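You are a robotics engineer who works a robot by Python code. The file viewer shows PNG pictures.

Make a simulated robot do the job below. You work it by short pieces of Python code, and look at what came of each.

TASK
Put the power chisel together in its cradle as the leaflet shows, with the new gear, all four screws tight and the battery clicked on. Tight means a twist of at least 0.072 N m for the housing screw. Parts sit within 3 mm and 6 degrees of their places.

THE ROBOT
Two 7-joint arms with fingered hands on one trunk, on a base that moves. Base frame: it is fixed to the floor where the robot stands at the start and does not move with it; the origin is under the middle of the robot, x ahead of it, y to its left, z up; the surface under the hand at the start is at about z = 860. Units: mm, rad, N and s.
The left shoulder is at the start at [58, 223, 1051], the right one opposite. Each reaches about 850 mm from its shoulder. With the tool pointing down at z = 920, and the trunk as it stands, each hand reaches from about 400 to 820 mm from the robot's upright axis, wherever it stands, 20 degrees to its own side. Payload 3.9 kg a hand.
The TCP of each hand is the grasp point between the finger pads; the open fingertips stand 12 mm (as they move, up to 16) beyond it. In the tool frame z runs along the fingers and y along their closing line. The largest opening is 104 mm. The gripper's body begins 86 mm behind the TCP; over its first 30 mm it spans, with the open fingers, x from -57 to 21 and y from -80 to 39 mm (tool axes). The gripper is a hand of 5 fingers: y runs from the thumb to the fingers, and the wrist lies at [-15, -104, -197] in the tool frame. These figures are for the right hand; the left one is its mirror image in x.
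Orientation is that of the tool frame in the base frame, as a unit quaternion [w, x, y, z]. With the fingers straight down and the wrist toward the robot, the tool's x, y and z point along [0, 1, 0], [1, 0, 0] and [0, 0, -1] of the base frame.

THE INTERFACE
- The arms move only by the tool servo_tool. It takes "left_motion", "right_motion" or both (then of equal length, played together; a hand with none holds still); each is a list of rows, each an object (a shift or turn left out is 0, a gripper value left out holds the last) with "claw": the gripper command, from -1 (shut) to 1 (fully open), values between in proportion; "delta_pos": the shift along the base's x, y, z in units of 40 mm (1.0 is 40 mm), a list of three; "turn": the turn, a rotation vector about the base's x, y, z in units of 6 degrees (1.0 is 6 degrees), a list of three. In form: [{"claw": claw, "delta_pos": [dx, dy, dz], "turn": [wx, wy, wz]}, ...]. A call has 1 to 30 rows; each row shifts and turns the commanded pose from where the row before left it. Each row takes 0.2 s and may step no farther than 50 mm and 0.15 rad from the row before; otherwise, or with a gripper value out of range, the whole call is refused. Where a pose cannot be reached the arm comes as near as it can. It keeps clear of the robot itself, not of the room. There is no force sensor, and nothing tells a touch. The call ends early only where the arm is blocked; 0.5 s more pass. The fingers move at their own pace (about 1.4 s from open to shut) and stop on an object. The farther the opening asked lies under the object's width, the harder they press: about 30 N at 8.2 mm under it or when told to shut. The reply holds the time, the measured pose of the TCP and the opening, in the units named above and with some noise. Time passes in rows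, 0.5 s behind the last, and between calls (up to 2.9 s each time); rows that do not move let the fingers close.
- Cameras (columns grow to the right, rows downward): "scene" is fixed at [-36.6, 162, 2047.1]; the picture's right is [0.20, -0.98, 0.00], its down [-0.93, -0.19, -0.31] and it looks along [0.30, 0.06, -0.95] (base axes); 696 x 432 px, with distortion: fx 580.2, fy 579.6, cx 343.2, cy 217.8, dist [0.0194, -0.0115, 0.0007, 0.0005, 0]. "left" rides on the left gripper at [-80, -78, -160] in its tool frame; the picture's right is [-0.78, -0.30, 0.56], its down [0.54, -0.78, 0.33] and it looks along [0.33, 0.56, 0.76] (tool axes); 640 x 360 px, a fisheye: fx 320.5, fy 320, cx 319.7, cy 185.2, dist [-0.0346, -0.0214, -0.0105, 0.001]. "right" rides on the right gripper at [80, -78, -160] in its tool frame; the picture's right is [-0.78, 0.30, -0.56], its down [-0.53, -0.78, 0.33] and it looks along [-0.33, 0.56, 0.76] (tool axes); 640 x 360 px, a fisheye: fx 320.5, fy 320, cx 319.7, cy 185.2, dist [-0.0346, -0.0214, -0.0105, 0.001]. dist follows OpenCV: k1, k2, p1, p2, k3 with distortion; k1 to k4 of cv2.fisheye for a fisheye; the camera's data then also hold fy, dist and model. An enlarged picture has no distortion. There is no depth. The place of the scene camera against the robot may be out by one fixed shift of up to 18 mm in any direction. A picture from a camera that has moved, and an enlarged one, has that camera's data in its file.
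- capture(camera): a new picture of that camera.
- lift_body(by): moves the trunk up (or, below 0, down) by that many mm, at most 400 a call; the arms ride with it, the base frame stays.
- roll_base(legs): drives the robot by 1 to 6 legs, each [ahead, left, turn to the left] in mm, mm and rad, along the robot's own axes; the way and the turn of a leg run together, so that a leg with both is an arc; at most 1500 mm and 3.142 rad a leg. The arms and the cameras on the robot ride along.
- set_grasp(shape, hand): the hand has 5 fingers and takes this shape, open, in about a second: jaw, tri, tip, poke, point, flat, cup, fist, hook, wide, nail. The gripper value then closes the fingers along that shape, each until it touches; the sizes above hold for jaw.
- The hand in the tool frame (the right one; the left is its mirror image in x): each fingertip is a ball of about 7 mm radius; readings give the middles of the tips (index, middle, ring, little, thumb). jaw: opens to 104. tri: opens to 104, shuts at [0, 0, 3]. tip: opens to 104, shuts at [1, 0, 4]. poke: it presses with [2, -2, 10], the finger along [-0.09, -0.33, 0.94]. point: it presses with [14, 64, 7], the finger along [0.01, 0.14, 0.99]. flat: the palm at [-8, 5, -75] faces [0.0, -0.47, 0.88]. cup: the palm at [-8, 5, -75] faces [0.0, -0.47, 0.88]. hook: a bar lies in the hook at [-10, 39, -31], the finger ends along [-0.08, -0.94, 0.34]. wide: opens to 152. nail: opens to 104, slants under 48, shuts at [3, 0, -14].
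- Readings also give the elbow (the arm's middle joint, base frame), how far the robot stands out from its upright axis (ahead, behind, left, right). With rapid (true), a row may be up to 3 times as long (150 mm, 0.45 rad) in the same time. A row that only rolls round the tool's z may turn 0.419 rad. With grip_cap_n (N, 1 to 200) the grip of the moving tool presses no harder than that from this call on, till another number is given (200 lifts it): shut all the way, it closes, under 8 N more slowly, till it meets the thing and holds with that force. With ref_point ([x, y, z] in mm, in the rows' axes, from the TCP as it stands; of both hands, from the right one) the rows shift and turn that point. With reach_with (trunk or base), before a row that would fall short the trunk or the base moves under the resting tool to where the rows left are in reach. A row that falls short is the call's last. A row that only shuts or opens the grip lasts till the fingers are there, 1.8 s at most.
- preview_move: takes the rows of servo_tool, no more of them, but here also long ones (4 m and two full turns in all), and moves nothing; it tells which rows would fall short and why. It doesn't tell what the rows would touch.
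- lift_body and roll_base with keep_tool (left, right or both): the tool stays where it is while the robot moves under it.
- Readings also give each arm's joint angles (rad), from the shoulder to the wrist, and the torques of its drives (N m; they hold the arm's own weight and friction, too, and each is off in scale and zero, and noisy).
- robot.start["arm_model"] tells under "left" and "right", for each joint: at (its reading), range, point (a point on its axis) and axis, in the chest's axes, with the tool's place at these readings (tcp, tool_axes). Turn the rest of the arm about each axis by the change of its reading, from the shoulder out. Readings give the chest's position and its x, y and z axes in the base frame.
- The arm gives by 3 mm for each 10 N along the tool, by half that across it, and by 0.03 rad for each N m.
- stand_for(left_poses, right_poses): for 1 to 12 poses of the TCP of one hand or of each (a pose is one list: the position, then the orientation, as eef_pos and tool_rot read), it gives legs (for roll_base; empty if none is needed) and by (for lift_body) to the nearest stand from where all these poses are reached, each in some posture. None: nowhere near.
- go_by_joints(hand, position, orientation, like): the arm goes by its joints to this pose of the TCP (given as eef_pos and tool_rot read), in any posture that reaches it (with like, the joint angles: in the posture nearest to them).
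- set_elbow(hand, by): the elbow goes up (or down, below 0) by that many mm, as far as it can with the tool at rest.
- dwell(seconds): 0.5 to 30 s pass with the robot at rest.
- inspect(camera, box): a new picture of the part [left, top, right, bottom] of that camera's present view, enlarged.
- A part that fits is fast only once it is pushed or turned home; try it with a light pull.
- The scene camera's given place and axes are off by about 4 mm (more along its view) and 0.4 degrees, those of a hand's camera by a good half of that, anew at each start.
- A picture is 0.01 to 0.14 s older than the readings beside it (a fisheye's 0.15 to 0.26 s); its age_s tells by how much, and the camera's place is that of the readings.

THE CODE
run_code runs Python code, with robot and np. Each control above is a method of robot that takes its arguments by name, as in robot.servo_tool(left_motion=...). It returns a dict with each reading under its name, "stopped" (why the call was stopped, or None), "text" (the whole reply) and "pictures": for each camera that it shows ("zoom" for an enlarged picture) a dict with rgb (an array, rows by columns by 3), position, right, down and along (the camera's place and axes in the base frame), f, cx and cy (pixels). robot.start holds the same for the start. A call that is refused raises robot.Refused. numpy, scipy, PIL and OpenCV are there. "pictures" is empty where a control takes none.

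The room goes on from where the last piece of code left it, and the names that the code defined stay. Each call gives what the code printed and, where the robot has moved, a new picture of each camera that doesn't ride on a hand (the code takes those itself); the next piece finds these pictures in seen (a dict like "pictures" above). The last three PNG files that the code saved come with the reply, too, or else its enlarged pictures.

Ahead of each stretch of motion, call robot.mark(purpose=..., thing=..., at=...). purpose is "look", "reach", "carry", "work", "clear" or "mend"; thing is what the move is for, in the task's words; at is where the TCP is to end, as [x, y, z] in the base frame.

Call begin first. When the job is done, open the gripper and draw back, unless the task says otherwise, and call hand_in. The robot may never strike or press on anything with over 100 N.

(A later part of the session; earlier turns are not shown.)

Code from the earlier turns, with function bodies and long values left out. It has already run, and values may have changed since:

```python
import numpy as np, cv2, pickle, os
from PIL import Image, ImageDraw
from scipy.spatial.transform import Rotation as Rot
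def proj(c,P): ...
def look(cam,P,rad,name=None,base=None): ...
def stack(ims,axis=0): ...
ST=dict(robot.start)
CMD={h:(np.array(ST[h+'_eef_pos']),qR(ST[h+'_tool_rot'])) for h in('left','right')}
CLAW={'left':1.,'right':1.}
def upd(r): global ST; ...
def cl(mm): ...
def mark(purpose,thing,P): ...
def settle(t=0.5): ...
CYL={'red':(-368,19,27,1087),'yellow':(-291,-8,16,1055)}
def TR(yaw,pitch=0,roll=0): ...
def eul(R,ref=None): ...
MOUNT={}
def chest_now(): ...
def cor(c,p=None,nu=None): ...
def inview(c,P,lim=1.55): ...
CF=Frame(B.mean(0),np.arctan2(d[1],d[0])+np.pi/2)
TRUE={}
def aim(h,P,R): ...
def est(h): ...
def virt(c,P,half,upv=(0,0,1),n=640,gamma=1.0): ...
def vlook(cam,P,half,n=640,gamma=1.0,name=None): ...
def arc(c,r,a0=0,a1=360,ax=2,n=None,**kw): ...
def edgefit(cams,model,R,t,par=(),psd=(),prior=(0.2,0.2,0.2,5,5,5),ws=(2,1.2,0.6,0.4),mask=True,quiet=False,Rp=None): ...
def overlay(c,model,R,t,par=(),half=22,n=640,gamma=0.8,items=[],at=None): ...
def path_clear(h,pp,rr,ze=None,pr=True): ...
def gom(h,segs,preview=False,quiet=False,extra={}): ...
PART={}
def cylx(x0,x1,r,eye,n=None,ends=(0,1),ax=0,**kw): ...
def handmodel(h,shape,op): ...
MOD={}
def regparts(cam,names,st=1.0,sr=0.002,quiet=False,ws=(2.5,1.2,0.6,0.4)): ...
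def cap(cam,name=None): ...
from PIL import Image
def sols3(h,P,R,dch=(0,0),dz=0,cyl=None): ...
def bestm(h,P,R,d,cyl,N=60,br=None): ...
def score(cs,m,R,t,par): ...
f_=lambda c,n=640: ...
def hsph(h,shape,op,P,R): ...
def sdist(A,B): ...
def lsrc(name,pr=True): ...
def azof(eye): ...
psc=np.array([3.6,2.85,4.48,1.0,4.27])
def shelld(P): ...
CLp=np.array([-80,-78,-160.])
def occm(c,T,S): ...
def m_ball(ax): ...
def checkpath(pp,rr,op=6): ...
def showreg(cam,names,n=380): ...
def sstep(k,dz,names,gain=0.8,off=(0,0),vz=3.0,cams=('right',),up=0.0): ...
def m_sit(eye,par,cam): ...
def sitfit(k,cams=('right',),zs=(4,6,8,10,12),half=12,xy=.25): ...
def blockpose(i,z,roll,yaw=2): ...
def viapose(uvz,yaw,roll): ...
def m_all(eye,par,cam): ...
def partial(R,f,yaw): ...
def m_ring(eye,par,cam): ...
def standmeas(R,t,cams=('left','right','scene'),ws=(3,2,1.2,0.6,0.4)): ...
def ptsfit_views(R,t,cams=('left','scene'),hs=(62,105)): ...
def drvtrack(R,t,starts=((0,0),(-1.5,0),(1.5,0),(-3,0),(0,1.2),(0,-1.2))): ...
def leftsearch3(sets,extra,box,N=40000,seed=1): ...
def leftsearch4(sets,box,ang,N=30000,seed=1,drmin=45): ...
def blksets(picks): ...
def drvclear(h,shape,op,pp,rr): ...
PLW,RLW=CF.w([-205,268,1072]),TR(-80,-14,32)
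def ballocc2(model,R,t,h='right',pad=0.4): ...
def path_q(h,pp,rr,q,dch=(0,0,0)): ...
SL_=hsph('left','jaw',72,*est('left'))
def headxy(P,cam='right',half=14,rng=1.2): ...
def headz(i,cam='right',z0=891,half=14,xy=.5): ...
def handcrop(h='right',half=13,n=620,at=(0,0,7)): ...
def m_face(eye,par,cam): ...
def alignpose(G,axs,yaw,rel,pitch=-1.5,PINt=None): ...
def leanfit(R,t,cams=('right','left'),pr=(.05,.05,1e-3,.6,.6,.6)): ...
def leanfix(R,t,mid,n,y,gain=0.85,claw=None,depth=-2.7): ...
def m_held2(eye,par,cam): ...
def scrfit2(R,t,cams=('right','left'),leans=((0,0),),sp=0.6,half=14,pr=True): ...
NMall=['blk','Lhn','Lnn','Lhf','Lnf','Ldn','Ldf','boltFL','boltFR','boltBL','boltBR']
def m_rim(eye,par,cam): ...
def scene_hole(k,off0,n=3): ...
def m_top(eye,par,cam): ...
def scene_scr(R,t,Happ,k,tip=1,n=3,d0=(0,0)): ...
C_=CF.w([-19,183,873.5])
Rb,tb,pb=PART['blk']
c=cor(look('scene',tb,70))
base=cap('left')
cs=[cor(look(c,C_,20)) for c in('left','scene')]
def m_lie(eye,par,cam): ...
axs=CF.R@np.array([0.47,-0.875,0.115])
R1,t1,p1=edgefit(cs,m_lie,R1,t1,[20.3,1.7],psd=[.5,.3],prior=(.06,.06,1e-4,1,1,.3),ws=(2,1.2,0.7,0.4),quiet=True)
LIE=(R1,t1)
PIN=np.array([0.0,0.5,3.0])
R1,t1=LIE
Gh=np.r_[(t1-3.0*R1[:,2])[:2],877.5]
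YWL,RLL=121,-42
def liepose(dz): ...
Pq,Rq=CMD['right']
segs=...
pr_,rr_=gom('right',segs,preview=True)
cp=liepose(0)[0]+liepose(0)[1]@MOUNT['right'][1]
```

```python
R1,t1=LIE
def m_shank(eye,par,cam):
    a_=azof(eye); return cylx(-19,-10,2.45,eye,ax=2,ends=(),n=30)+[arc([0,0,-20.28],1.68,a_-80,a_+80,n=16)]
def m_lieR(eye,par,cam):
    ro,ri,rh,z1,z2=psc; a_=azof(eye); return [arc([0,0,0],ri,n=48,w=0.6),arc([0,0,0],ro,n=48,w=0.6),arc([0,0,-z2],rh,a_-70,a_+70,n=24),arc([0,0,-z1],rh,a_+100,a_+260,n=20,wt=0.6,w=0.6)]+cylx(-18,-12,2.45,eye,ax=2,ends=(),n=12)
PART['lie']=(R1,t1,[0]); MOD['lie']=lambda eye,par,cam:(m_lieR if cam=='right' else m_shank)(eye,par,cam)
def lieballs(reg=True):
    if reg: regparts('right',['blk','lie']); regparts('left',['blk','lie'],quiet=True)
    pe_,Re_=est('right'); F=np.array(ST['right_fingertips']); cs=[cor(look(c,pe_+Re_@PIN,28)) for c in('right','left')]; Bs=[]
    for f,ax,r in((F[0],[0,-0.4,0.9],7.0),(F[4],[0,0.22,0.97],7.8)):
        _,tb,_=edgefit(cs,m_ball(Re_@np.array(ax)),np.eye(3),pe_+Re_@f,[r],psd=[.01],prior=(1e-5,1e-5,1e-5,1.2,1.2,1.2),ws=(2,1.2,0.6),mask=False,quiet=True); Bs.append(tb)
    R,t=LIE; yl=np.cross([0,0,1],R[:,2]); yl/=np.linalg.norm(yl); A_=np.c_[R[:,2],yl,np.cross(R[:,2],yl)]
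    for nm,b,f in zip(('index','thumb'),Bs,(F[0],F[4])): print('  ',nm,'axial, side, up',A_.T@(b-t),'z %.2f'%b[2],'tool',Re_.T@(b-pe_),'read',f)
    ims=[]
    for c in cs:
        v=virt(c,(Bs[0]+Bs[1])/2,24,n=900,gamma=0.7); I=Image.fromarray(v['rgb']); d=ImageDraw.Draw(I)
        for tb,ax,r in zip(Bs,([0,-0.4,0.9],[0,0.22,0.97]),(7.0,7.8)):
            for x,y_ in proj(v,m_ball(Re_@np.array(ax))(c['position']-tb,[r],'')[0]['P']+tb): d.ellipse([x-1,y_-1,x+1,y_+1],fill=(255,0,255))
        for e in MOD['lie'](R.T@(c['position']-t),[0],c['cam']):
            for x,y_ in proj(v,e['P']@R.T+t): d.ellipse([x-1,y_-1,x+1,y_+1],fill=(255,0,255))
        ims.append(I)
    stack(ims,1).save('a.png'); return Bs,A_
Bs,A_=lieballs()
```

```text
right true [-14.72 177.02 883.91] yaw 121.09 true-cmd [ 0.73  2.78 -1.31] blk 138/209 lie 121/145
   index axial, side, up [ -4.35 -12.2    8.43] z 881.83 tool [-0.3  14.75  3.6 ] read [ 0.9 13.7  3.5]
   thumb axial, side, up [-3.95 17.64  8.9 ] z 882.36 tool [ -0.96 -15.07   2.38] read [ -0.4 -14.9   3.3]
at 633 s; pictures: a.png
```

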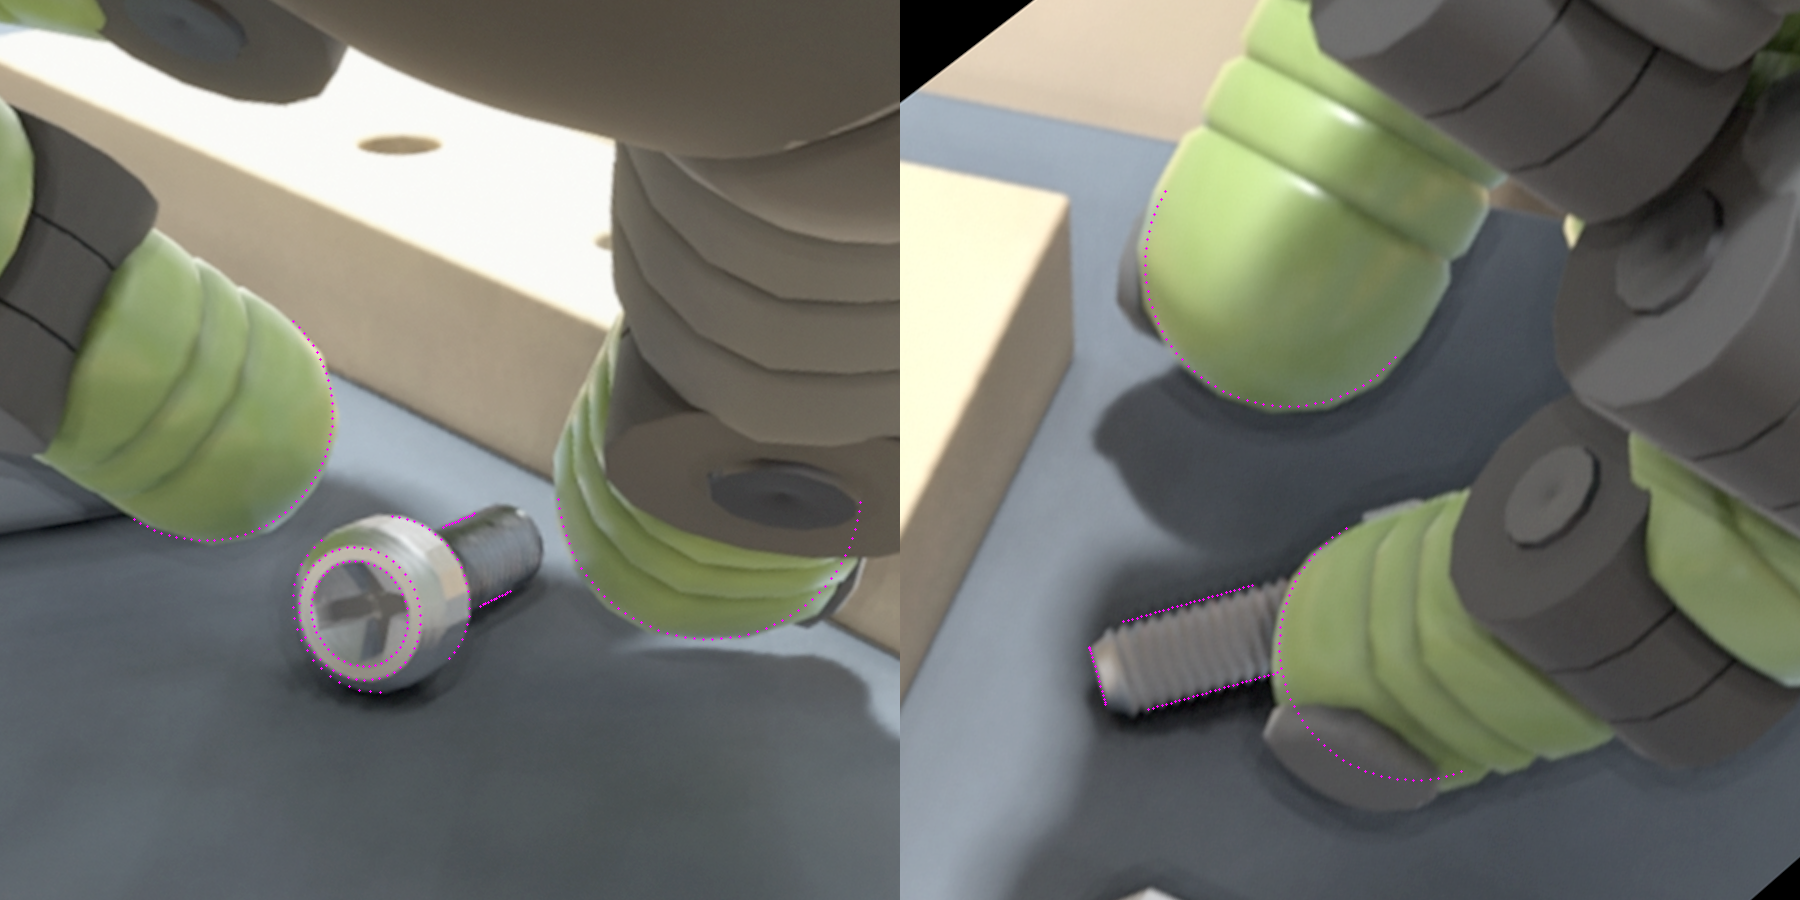

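```python
def liefix(Bs,A_,ztarget,gain=0.9,ax=-2.6,side=0.4):
    t=LIE[1]; mid=(Bs[0]+Bs[1])/2; dz=ztarget-mid[2]; q=A_.T@(mid+[0,0,dz]-t); ah=np.r_[A_[:2,0],0]; ah/=np.linalg.norm(ah)
    e=gain*((ax-q[0])*ah+(side+0.4-q[1])*A_[:,1])+[0,0,dz]; print('   move',CF.R.T@e); return e
e=liefix(Bs,A_,877.7); Pq,Rq=CMD['right']
gom('right',[([(Pq+[e[0],e[1],0.4*e[2]],Rq)],dict(n=1)),([(Pq+e,Rq)],dict(n=1))],quiet=True); settle(); Bs,A_=lieballs()
```

```text
move [-0.45 -2.61 -4.39]
  right true [-15.48 173.59 879.69] yaw 121.16 true-cmd [ 0.42  1.96 -1.13] blk 75/134 lie 138/158
   index axial, side, up [ -0.71 -13.77   4.33] z 878.34 tool [ 0.44 13.93  1.94] read [ 0.9 13.7  3.5]
   thumb axial, side, up [-1.83 15.36  4.87] z 878.69 tool [ -1.19 -15.19   1.85] read [ -0.4 -14.9   3.3]
at 634 s; pictures: scene, a.png
```

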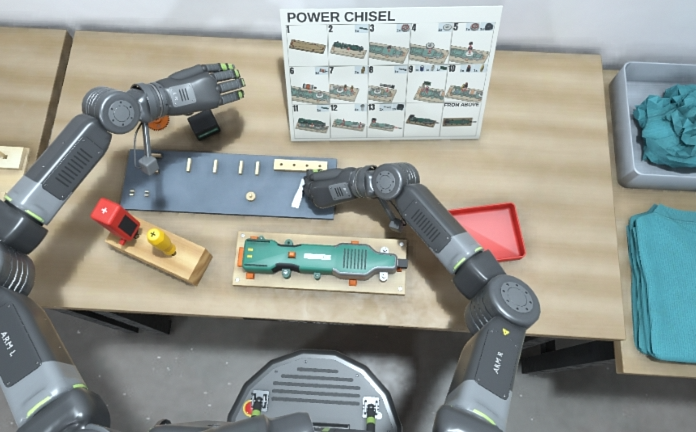

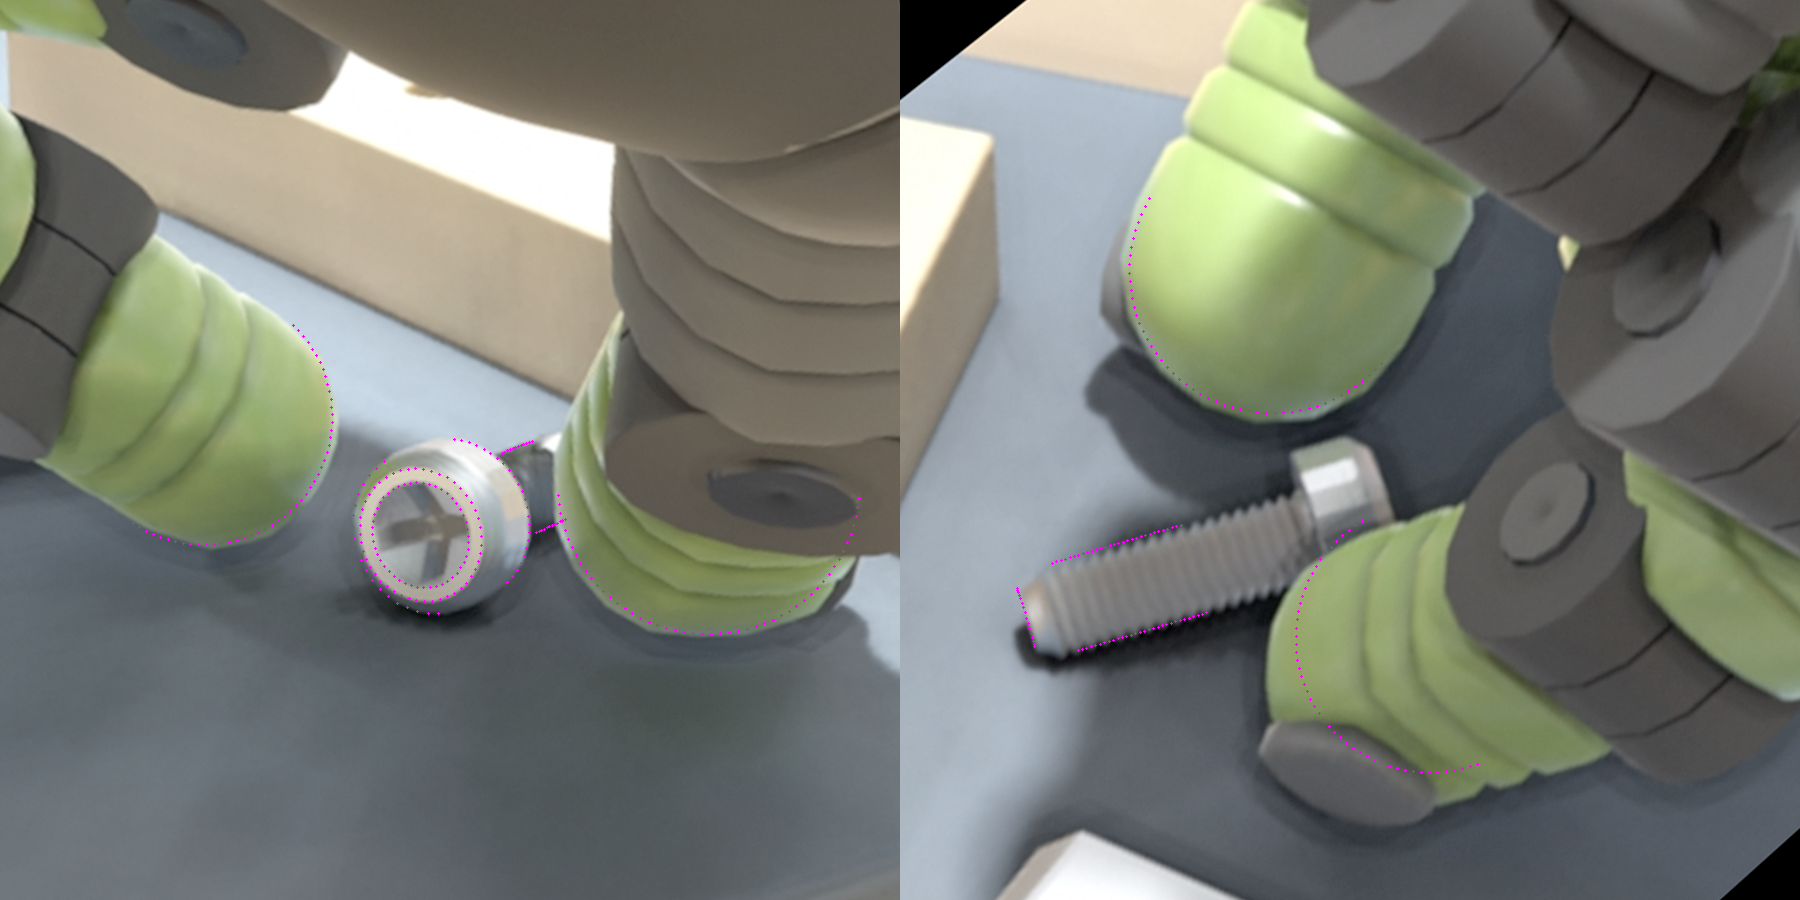

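```python
pe_,Re_=est('right'); Bs=[pe_+Re_@np.array([-0.3,14.75,3.6]),pe_+Re_@np.array([-1.05,-15.1,2.2])]; print([A_.T@(b-LIE[1]) for b in Bs],[b[2] for b in Bs])
e=liefix(Bs,A_,876.3,gain=0.8,ax=-2.7); Pq,Rq=CMD['right']
gom('right',[([(Pq+e,Rq)],dict(n=1))],quiet=True,extra={'grip_cap_n':3}); 
r=upd(robot.servo_tool(right_motion=[{'claw':-1.0}],grip_cap_n=3)); CLAW['right']=-1.0; settle(); print(ST['time'],ST['right_opening'],ST['right_fingertips'][0],ST['right_fingertips'][4])
regparts('right',['blk']); I0=handcrop(half=16,at=(0,0,5))
stack([Image.fromarray(vlook(c,Gh-[0,0,2],h_,n=800,gamma=0.7)['rgb']) for c,h_ in(('right',18),('left',20))],1).save('a.png')
```

```text
[array([ -2.46, -14.62,   3.87]), array([-2.01, 15.26,  4.54])] [np.float64(877.6143461203679), np.float64(878.3411221409592)]
   move [ 0.24  0.34 -1.68]
636.0 3.9 [1.5, 7.9, 3.3] [-0.6, -10.6, 2.8]
  right true [-15.96 173.64 879.61] yaw 121.19 true-cmd [-0.29  1.66  0.46] blk 98/133
at 636 s; pictures: scene, a.png
```

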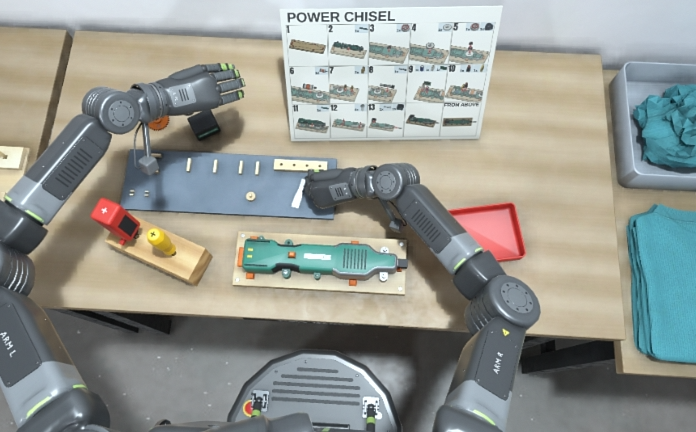

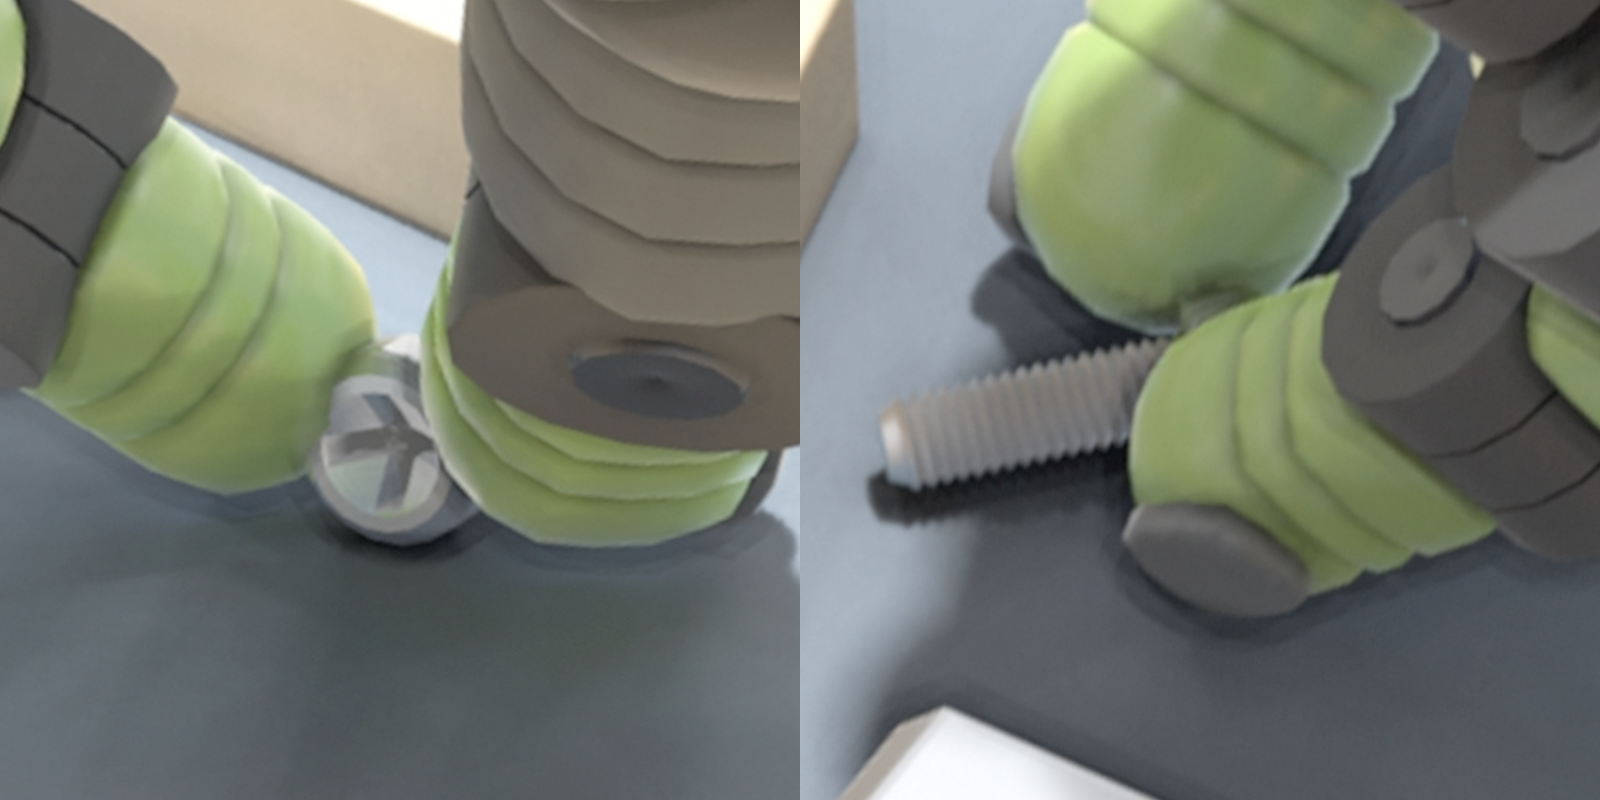

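```python
Pq,Rq=CMD['right']; mark('carry','screw',Pq+[0,0,8])
gom('right',[([(Pq+[0,0,8.5],Rq)],dict(n=3))],quiet=True); settle(); regparts('right',['blk']); I1=handcrop(half=16,at=(0,0,5)); print(ST['time'],ST['right_opening'],ST['right_fingertips'][0],ST['right_fingertips'][4])
settle(1.5); regparts('right',['blk'],quiet=True); I2=handcrop(half=16,at=(0,0,5)); print(ST['time'],ST['right_opening'],ST['right_fingertips'][0],ST['right_fingertips'][4])
stack([I0,I1,I2],1).save('a.png'); Image.fromarray(vlook('left',Gh+[0,0,3],20,n=800,gamma=0.7)['rgb']).save('b.png')
```

```text
right true [-15.18 173.12 886.26] yaw 121.19 true-cmd [ 0.48  1.15 -1.38] blk 106/137
637.6 0.0 [2.2, 2.8, 3.5] [0.1, -6.3, 3.1]
639.1 0.0 [2.2, 2.8, 3.8] [-0.6, -5.7, 2.4]
at 639 s; pictures: scene, a.png, b.png
```

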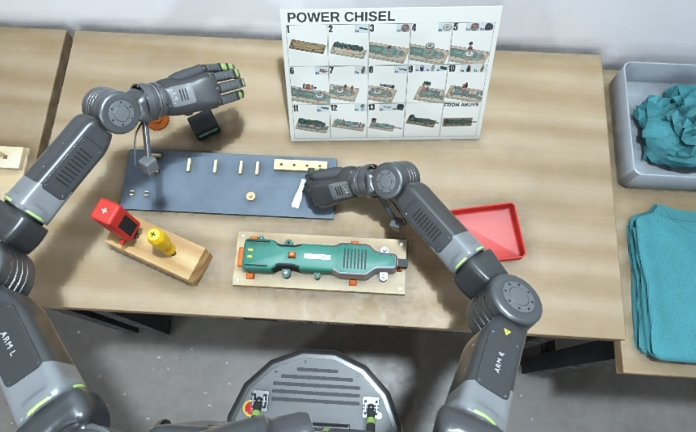

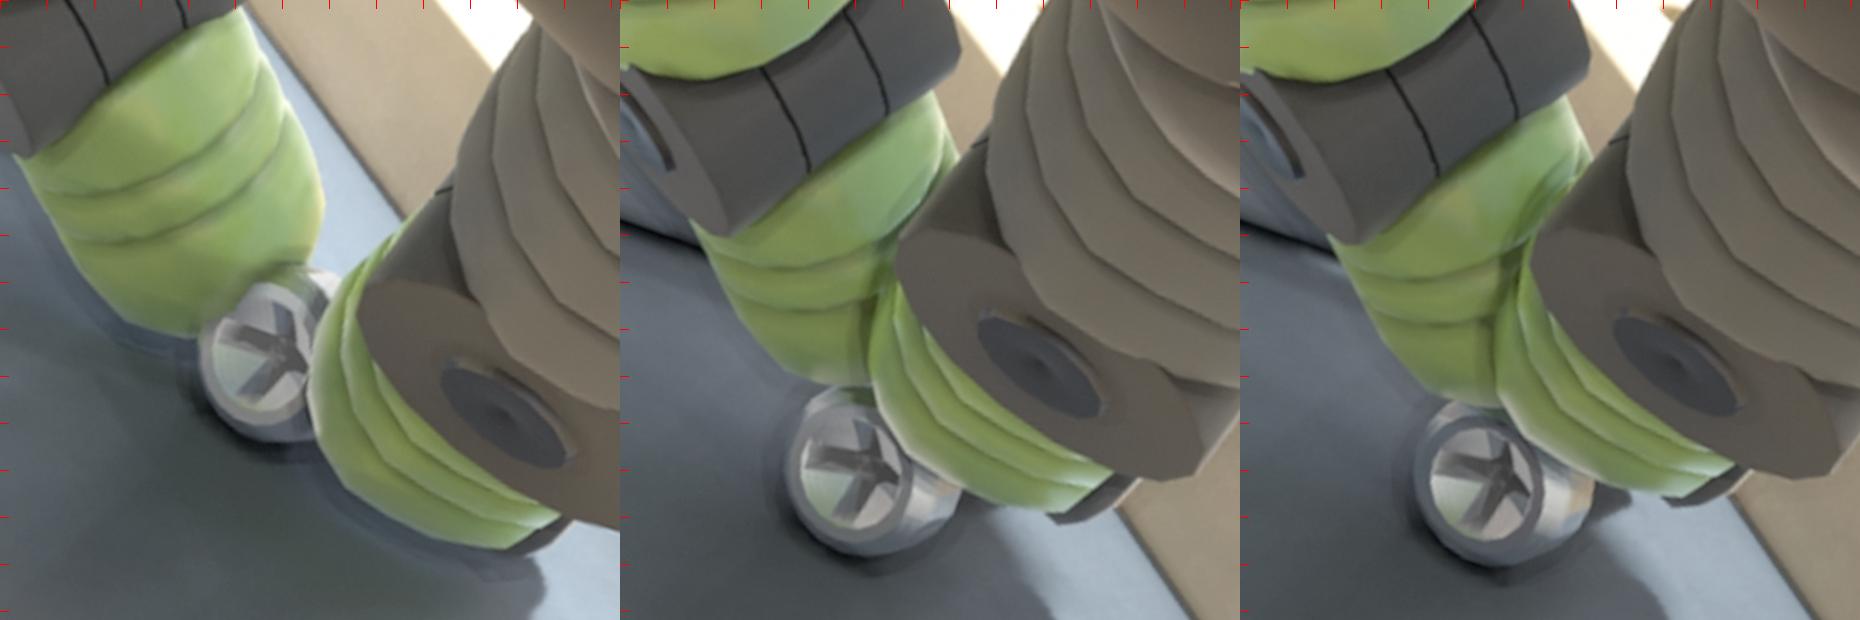

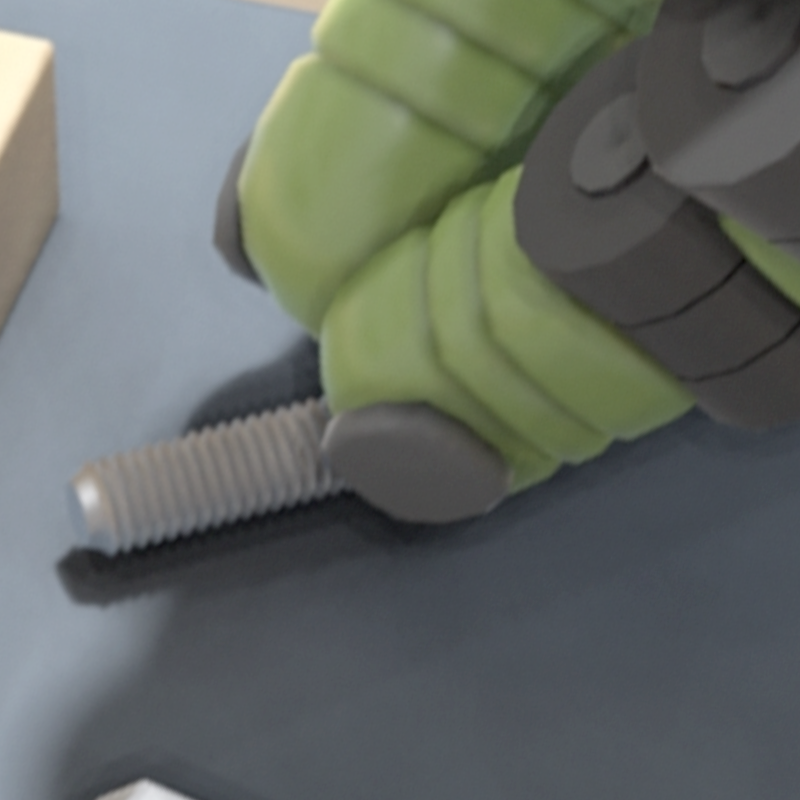

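```python
ah=np.r_[LIE[0][:2,2],0]; ah/=np.linalg.norm(ah)
for rl in(-42,-35,-28):
    out=[]
    for s_ in(0,20,35,45):
        R_=TR(YWL,-1.5,rl); P_=Gh+s_*ah-R_@PIN; S=hsph('right','tip',8,P_,R_); out.append((shelld(S[:,:3])-S[:,3]).min())
    print(rl,np.round(out))
for op in(5,15,22):
    S,idx=handmodel('left','nail',op); m=(S[:,2]+S[:,3]>-7.2-14); print(op); print(np.c_[S[m],-7.2-(S[m,2]+S[m,3])].round(1).tolist())
_=lsrc('handmodel')
```

```text
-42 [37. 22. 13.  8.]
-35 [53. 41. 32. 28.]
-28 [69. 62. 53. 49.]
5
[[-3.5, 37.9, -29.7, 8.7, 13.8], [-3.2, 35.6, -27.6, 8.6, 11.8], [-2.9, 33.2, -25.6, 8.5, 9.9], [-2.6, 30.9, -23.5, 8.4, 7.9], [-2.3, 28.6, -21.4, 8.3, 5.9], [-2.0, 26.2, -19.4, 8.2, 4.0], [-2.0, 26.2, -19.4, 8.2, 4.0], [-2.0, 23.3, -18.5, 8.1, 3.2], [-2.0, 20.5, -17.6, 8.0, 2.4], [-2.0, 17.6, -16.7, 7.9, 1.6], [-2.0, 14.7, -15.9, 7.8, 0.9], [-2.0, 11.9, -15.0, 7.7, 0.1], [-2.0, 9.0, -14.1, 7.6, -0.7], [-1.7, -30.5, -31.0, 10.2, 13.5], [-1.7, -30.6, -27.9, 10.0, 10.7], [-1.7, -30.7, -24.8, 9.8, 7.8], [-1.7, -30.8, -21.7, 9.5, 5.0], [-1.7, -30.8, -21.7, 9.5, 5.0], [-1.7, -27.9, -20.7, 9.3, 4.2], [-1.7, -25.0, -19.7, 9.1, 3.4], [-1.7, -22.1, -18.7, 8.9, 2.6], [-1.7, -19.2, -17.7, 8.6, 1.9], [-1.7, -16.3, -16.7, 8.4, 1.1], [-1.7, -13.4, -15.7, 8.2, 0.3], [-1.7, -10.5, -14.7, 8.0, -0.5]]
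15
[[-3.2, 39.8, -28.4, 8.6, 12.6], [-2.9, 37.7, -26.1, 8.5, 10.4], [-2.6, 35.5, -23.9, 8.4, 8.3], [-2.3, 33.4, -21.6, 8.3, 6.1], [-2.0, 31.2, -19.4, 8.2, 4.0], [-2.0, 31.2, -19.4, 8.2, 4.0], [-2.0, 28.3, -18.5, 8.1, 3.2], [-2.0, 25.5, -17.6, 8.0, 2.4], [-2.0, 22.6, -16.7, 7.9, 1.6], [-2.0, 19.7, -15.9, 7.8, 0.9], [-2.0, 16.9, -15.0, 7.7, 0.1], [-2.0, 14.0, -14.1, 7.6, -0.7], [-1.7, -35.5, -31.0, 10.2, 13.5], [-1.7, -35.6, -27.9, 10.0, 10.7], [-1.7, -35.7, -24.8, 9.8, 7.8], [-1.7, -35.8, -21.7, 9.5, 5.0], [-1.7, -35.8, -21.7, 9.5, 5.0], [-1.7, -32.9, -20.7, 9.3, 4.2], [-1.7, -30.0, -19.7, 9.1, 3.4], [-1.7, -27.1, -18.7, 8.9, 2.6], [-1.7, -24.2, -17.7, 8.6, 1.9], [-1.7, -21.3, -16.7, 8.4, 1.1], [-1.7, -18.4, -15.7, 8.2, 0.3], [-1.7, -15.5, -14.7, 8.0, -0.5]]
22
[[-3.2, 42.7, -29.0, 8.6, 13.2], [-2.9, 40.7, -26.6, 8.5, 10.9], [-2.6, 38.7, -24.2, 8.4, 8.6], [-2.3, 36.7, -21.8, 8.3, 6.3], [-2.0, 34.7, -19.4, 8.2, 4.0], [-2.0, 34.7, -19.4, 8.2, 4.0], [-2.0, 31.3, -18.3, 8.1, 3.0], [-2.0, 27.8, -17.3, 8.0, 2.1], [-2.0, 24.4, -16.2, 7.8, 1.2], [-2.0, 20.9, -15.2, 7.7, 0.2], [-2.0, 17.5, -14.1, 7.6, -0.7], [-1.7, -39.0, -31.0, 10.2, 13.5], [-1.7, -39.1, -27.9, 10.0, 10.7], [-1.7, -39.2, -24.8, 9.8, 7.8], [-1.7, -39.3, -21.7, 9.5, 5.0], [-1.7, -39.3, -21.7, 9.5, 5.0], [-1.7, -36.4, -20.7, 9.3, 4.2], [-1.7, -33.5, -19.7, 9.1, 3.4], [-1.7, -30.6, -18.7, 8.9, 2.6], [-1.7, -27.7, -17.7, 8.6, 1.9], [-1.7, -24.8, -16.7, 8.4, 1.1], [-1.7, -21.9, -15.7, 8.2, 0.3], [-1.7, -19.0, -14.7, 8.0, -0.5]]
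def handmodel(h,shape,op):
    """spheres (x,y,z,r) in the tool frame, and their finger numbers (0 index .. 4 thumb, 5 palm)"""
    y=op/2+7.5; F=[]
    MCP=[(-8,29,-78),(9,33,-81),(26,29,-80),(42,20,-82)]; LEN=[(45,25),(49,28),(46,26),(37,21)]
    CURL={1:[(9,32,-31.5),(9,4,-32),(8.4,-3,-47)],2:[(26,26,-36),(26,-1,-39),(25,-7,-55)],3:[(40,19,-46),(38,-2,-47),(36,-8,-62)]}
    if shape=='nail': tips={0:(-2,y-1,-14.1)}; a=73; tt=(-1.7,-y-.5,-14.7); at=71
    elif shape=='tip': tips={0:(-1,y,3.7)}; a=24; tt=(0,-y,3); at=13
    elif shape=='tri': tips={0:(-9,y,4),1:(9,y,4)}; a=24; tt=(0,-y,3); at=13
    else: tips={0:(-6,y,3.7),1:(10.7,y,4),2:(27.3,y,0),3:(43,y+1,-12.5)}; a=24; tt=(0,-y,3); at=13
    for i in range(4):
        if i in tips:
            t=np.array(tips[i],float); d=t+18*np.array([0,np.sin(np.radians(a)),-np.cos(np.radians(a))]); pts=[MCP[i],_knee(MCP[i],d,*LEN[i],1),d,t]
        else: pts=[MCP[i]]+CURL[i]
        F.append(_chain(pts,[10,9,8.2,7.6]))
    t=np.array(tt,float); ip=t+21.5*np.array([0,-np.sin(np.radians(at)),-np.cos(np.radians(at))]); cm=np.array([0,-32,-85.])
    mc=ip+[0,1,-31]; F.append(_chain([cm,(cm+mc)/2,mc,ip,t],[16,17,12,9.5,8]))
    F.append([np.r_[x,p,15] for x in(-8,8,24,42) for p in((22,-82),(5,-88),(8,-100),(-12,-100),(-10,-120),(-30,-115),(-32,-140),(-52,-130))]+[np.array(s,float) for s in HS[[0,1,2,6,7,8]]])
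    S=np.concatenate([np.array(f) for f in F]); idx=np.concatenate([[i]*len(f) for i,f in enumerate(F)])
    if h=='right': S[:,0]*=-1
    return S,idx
at 639 s; pictures: none, as the robot has not moved
```

```python
R_=TR(YWL,-1.5,-30); G2=np.r_[(LIE[1]-10.0*LIE[0][:,2])[:2],878.4]; PIN=np.array([-0.6,0.3,2.9]); TRUE['right']=(CF.R@np.array([0.5,1.6,-1.1]),TRUE['right'][1])
P2,R2c=aim('right',G2-R_@PIN,R_); Pq,Rq=CMD['right']; mark('mend','screw',P2)
gom('right',[([(Pq+[0,0,3],Rq)],dict(n=1,claw=cl(14))),([(P2+[0,0,7],R2c),(P2,R2c)],dict(n=5))],quiet=True); settle(); regparts('right',['blk'])
pe_,Re_=est('right'); print(A_.T@(pe_+Re_@PIN-LIE[1]),(pe_+Re_@PIN)[2],ST['right_fingertips'][0],ST['right_fingertips'][4])
stack([Image.fromarray(vlook(c,G2-[0,0,2],h_,n=800,gamma=0.7)['rgb']) for c,h_ in(('right',24),('left',24))],1).save('a.png')
```

```text
right true [-19.25 179.03 880.83] yaw 120.98 true-cmd [ 0.47  0.53 -0.87] blk 77/113
[-8.21 -0.58  5.8 ] 878.6371569305597 [0.0, 13.2, 4.4] [-0.5, -15.0, 2.7]
at 641 s; pictures: scene, a.png
```

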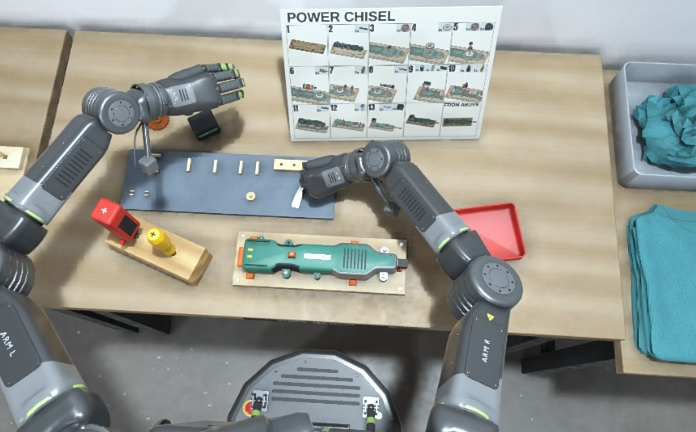

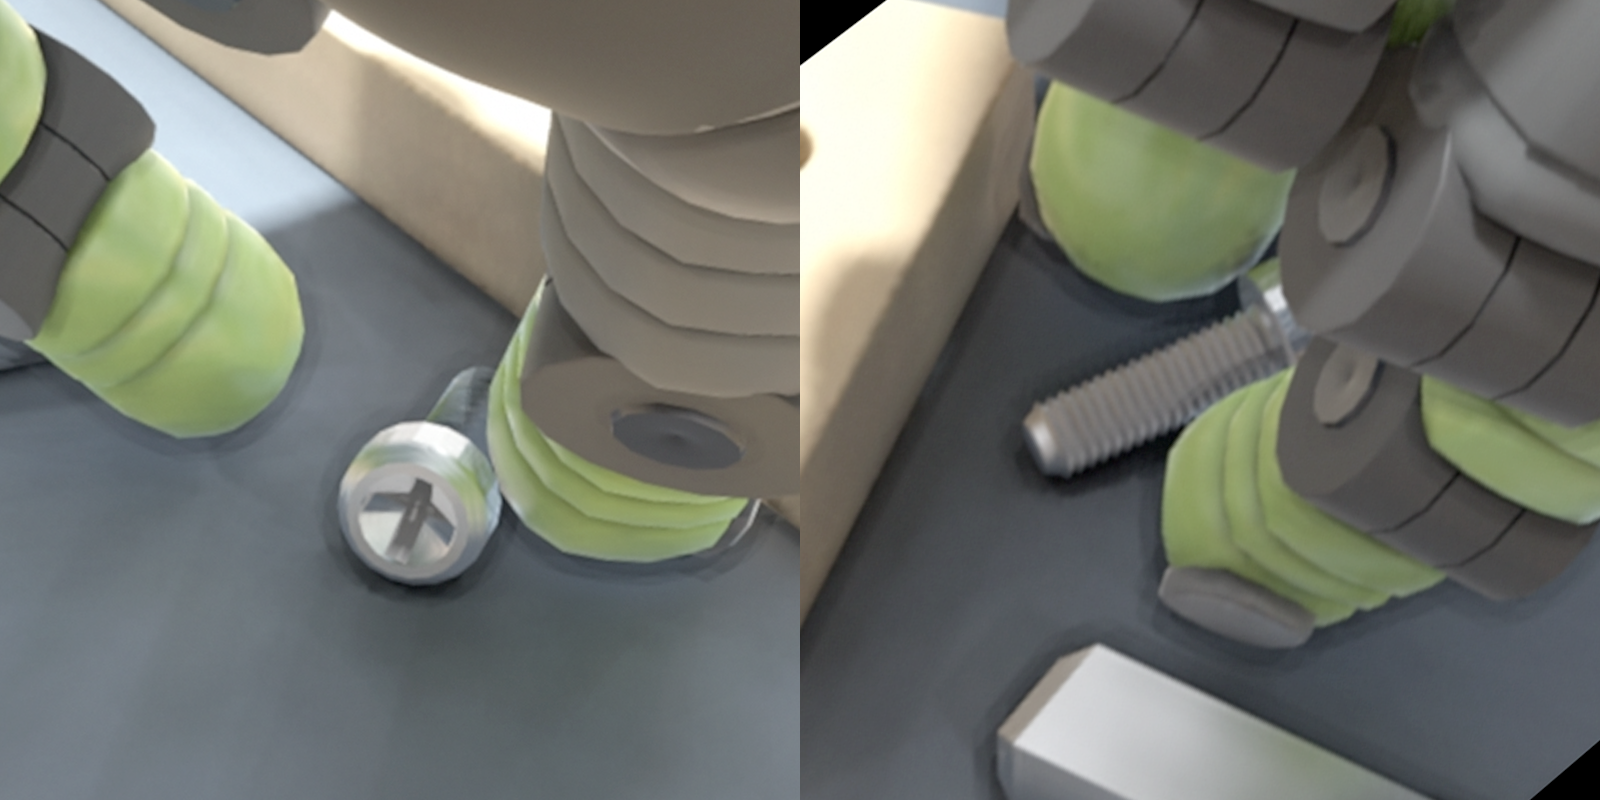

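```python
Pq,Rq=CMD['right']; pe_,Re_=est('right'); G0=pe_+Re_@PIN; e=A_[:,1]*1.0-ah*0.8+[0,0,-0.6]
gom('right',[([(Pq+e,Rq)],dict(n=1))],quiet=True); r=upd(robot.servo_tool(right_motion=[{'claw':-1.0}],grip_cap_n=3)); CLAW['right']=-1.0; print(ST['right_opening'],ST['right_fingertips'][0],ST['right_fingertips'][4])
stack([Image.fromarray(vlook(c,G2-[0,0,2],h_,n=700,gamma=0.7)['rgb']) for c,h_ in(('right',22),('left',22))],1).save('a.png')
R_=TR(130,-1.5,-30); P3,R3=aim('right',np.r_[CF.w([1,146,0])[:2],G0[2]-0.4]-R_@PIN,R_); pr_,rr_=gom('right',[([(P3,R3)],dict(vmax=9))],preview=True); checkpath(pr_,rr_,4)
```

```text
0.1 [1.9, 4.8, 3.9] [-1.2, -3.0, 1.5]
6 rows: every row is in reach
shell [66. 66. 68. 67. 63. 57. 54.]
at 643 s; pictures: scene, a.png
```

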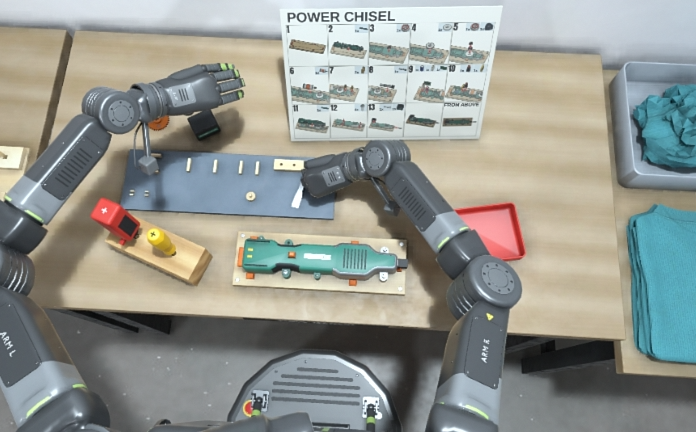

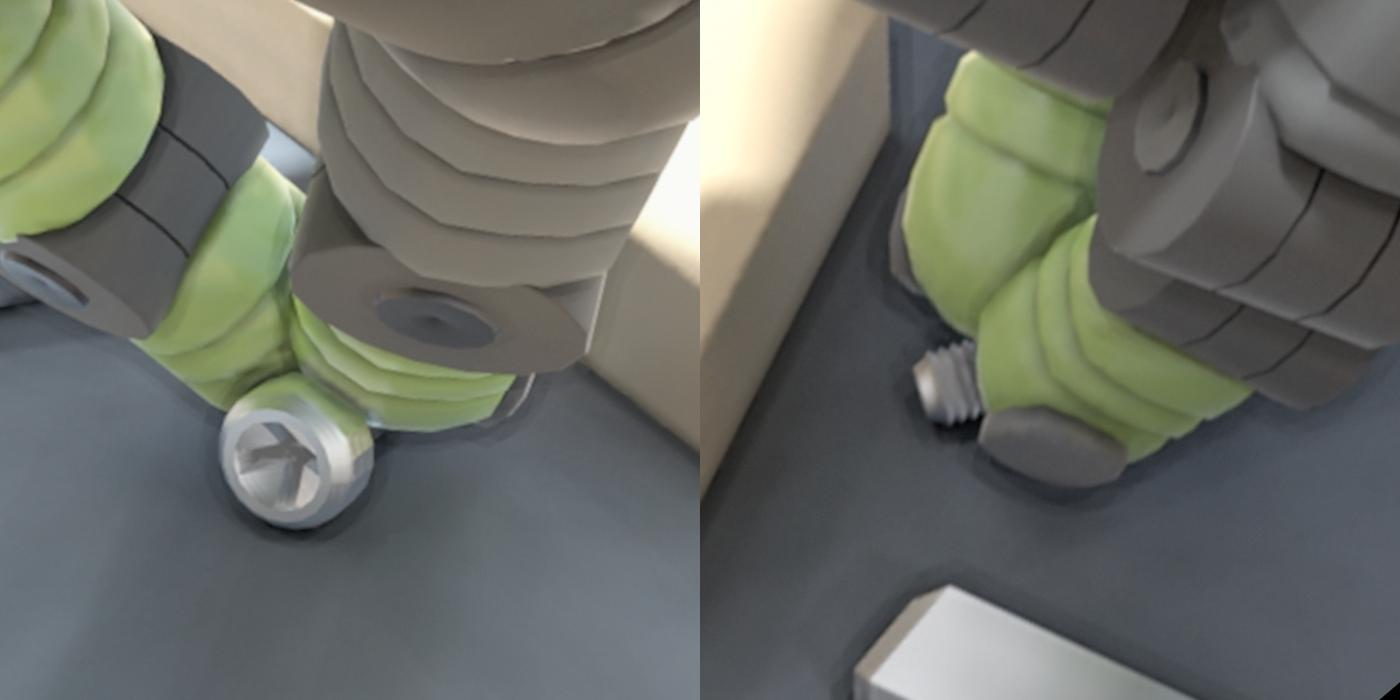

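```python
mark('mend','screw',P3)
gom('right',[([(P3,R3)],dict(vmax=8))],quiet=True); settle(); regparts('right',['blk']); pe_,Re_=est('right'); G3=pe_+Re_@PIN; print(CF.l(G3))
stack([Image.fromarray(vlook(c,G3-[0,0,3],h_,n=700,gamma=0.7)['rgb']) for c,h_ in(('right',26),('left',30))],1).save('a.png')
```

```text
right true [  2.91 145.72 880.96] yaw 129.84 true-cmd [ 0.84  1.54 -0.35] blk 124/128
[  1.37 147.01 878.77]
at 645 s; pictures: scene, a.png
```

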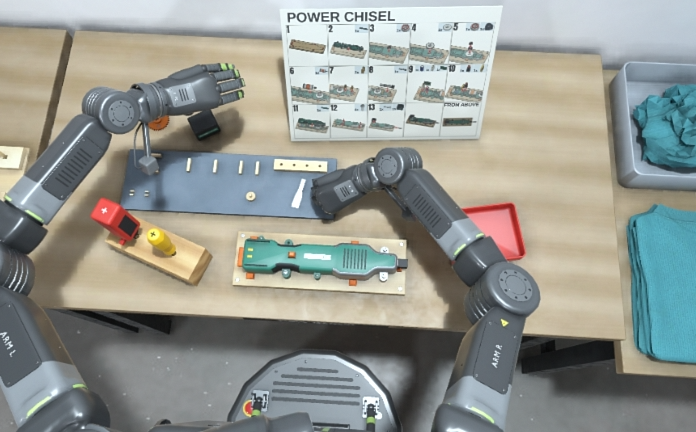

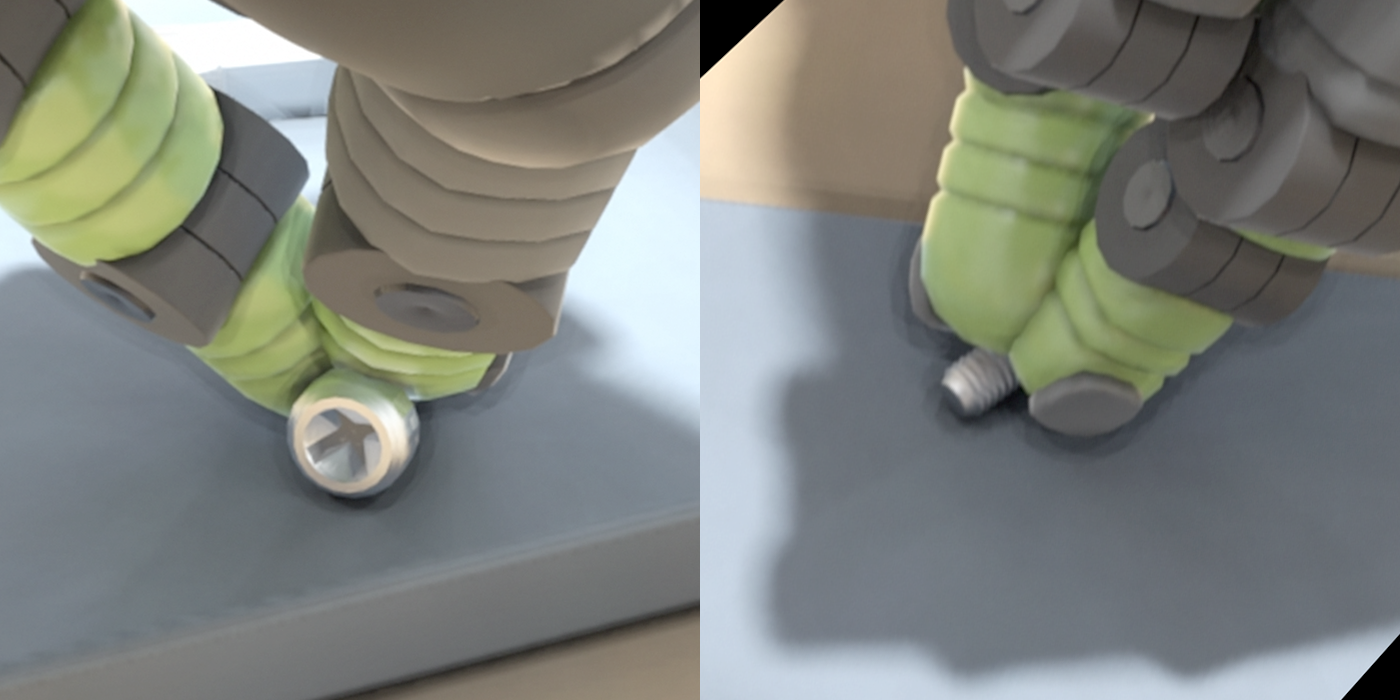

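```python
o0,C0=chest_now(); HL=np.array([-17.5,0.5,-10.5])
def handover(Hc,yl,pl_,rl,spin,rel,HL=HL,axL=np.array([-1.,0,0])):
    RL=TR(yl,pl_,rl); PL=Hc-RL@HL; ax=RL@axL; y=-RL[:,2]; y=y-ax*(y@ax); y/=np.linalg.norm(y); y=Rot.from_rotvec(np.radians(spin)*ax).as_matrix()@y
    RR=np.c_[np.cross(y,-ax),y,-ax]@Rot.from_rotvec([np.radians(-1.5),0,0]).as_matrix()@Rot.from_rotvec([0,np.radians(rel),0]).as_matrix()
    return PL,RL,Hc-2.7*ax-RR@PIN,RR
print(np.allclose(TR(87,-1.5,10),handover(np.zeros(3),-3,0,-90,0,10)[3],atol=0.02))
rng_=np.random.default_rng(0); cand=[]; RS_=handmodel('right','tip',15); LS_=handmodel('left','nail',3)
for i in range(700):
    Hc=CF.w([rng_.uniform(-40,20),rng_.uniform(110,160),rng_.uniform(925,1000)]); a_=(rng_.uniform(-40,40),rng_.uniform(-15,15),rng_.uniform(-90,-40),rng_.uniform(-20,20),8)
    PL,RL,PR,RR=handover(Hc,*a_); SL=np.c_[PL+LS_[0][:,:3]@RL.T,LS_[0][:,3]]; SR=np.c_[PR+RS_[0][:,:3]@RR.T,RS_[0][:,3]]
    low=min((SL[:,2]-SL[:,3]).min(),(SR[:,2]-SR[:,3]).min()); sh=min((shelld(SL[:,:3])-SL[:,3]).min(),(shelld(SR[:,:3])-SR[:,3]).min())
    if low<895 or sh<25: continue
    ml,ql=bestm('left',PL,RL,(0,0,0),CYL,N=25)
    if ml<0.3: continue
    mr,qr=bestm('right',PR,RR,(0,0,0),CYL,N=25)
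    if mr<0.3: continue
    cand.append((min(ml,0.7)+min(mr,0.7)-(Hc[2]-925)/250,ml,mr,CF.l(Hc).round(0),np.round(a_),round(low),round(sh),round(sdist(SL,SR),1),ql.round(1),qr.round(1)))
cand.sort(key=lambda x:-x[0]); print(len(cand))
for x in cand[:12]: print('%.2f %.2f'%x[1:3],*x[3:])
print(ST['left_joint angles'],ST['right_joint angles'])
for yl in(-50,-40): print(sols3('left',CF.w([-3,151,862.5]),TR(yl)))
```

```text
True
83
0.65 0.81 [ 14. 111. 970.] [-32.  11. -42. -19.   8.] 946 46 2.0 [ 1.4  0.4 -1.7  1.3  2.1 -0.7  0.3] [ 1.1  0.8 -1.7  1.7  1.3  0.3  0.4]
0.61 0.72 [-26. 153. 982.] [-14.  13. -47.  -4.   8.] 952 112 3.5 [ 1.5  0.6 -1.9  1.4  2.1 -0.4  0.6] [ 0.8  0.3 -0.7  1.1  2.1 -1.1 -1.1]
0.54 0.81 [ -1. 133. 967.] [-38.  -8. -41. -17.   8.] 946 38 2.2 [ 1.5  0.4 -2.   1.2 -0.1  0.5  2.4] [ 0.6  0.7 -1.   1.7  0.7  0.   0.3]
0.57 0.90 [ 19. 131. 988.] [-33.  11. -43. -10.   8.] 963 77 3.0 [ 1.3  0.4 -1.6  1.2  2.  -0.8  0.2] [ 1.   0.8 -1.4  1.6  0.4  0.3  1.1]
0.55 0.59 [ 12. 110. 960.] [ 15.  -4. -50. -20.   8.] 930 42 1.9 [ 0.5  0.4 -1.   1.9  0.1 -0.9  1.7] [ 0.8  0.3 -0.6  1.  -1.1  1.4  1.9]
0.40 0.74 [  3. 120. 950.] [-40.  -5. -48. -17.   8.] 923 42 2.2 [ 1.5  0.4 -2.2  1.1  0.2  0.6  2.2] [ 0.6  0.7 -1.   1.8  0.3 -0.2  0.8]
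0.40 0.75 [-17. 112. 950.] [-38.   0. -47. -17.   8.] 924 37 2.2 [ 1.5  0.4 -2.2  1.2  0.   0.6  2.4] [ 0.6  0.6 -1.   1.8  0.3 -0.1  0.8]
0.58 0.42 [ 17. 127. 933.] [  9.  -2. -42. -15.   8.] 912 46 2.4 [ 0.6  0.4 -1.   1.7  0.3 -0.9  1.5] [ 0.8  0.2 -0.3  0.7  1.9 -1.6 -1.5]
0.49 0.81 [ 20. 152. 979.] [-35.  12. -48.  -6.   8.] 948 96 3.3 [ 1.3  0.3 -1.5  1.   2.2 -0.9  0.1] [ 0.7  0.6 -0.8  1.5  2.  -0.5 -0.8]
0.36 0.91 [  8. 122. 947.] [ -7.  -4. -43.   6.   8.] 926 63 2.2 [ 0.5  0.3 -0.7  1.7 -2.4  0.9 -2.4] [ 1.1  0.5 -1.6  1.  -0.1  1.1  1.1]
0.42 0.77 [ -5. 120. 964.] [  2. -12. -41.   3.   8.] 943 63 2.6 [ 0.5  0.4 -0.8  1.8  0.3 -0.8  1.1] [ 1.1  0.4 -1.5  0.9 -0.3  1.2  1.1]
0.59 0.67 [ 10. 149. 998.] [-17.   3. -45. -19.   8.] 972 115 2.0 [ 1.4  0.5 -1.8  1.5 -1.4  0.3 -2.4] [ 0.7  0.6 -0.8  1.4  2.2 -0.6 -1. ]
[1.442, 0.771, -1.45, 1.283, 2.023, -0.644, -1.3] [1.059, 0.407, -1.255, 1.119, 1.897, -1.084, -2.025]
m 0.65 clr 51 elbow [-320.  -60. 1187.] q [ 1.4  0.3 -1.9  1.3  1.3 -0.5  0.3]
m 0.61 clr 57 elbow [-316.  -58. 1193.] q [ 1.4  0.3 -2.   1.3  1.  -0.6  0.7]
at 645 s; pictures: none, as the robot has not moved
```

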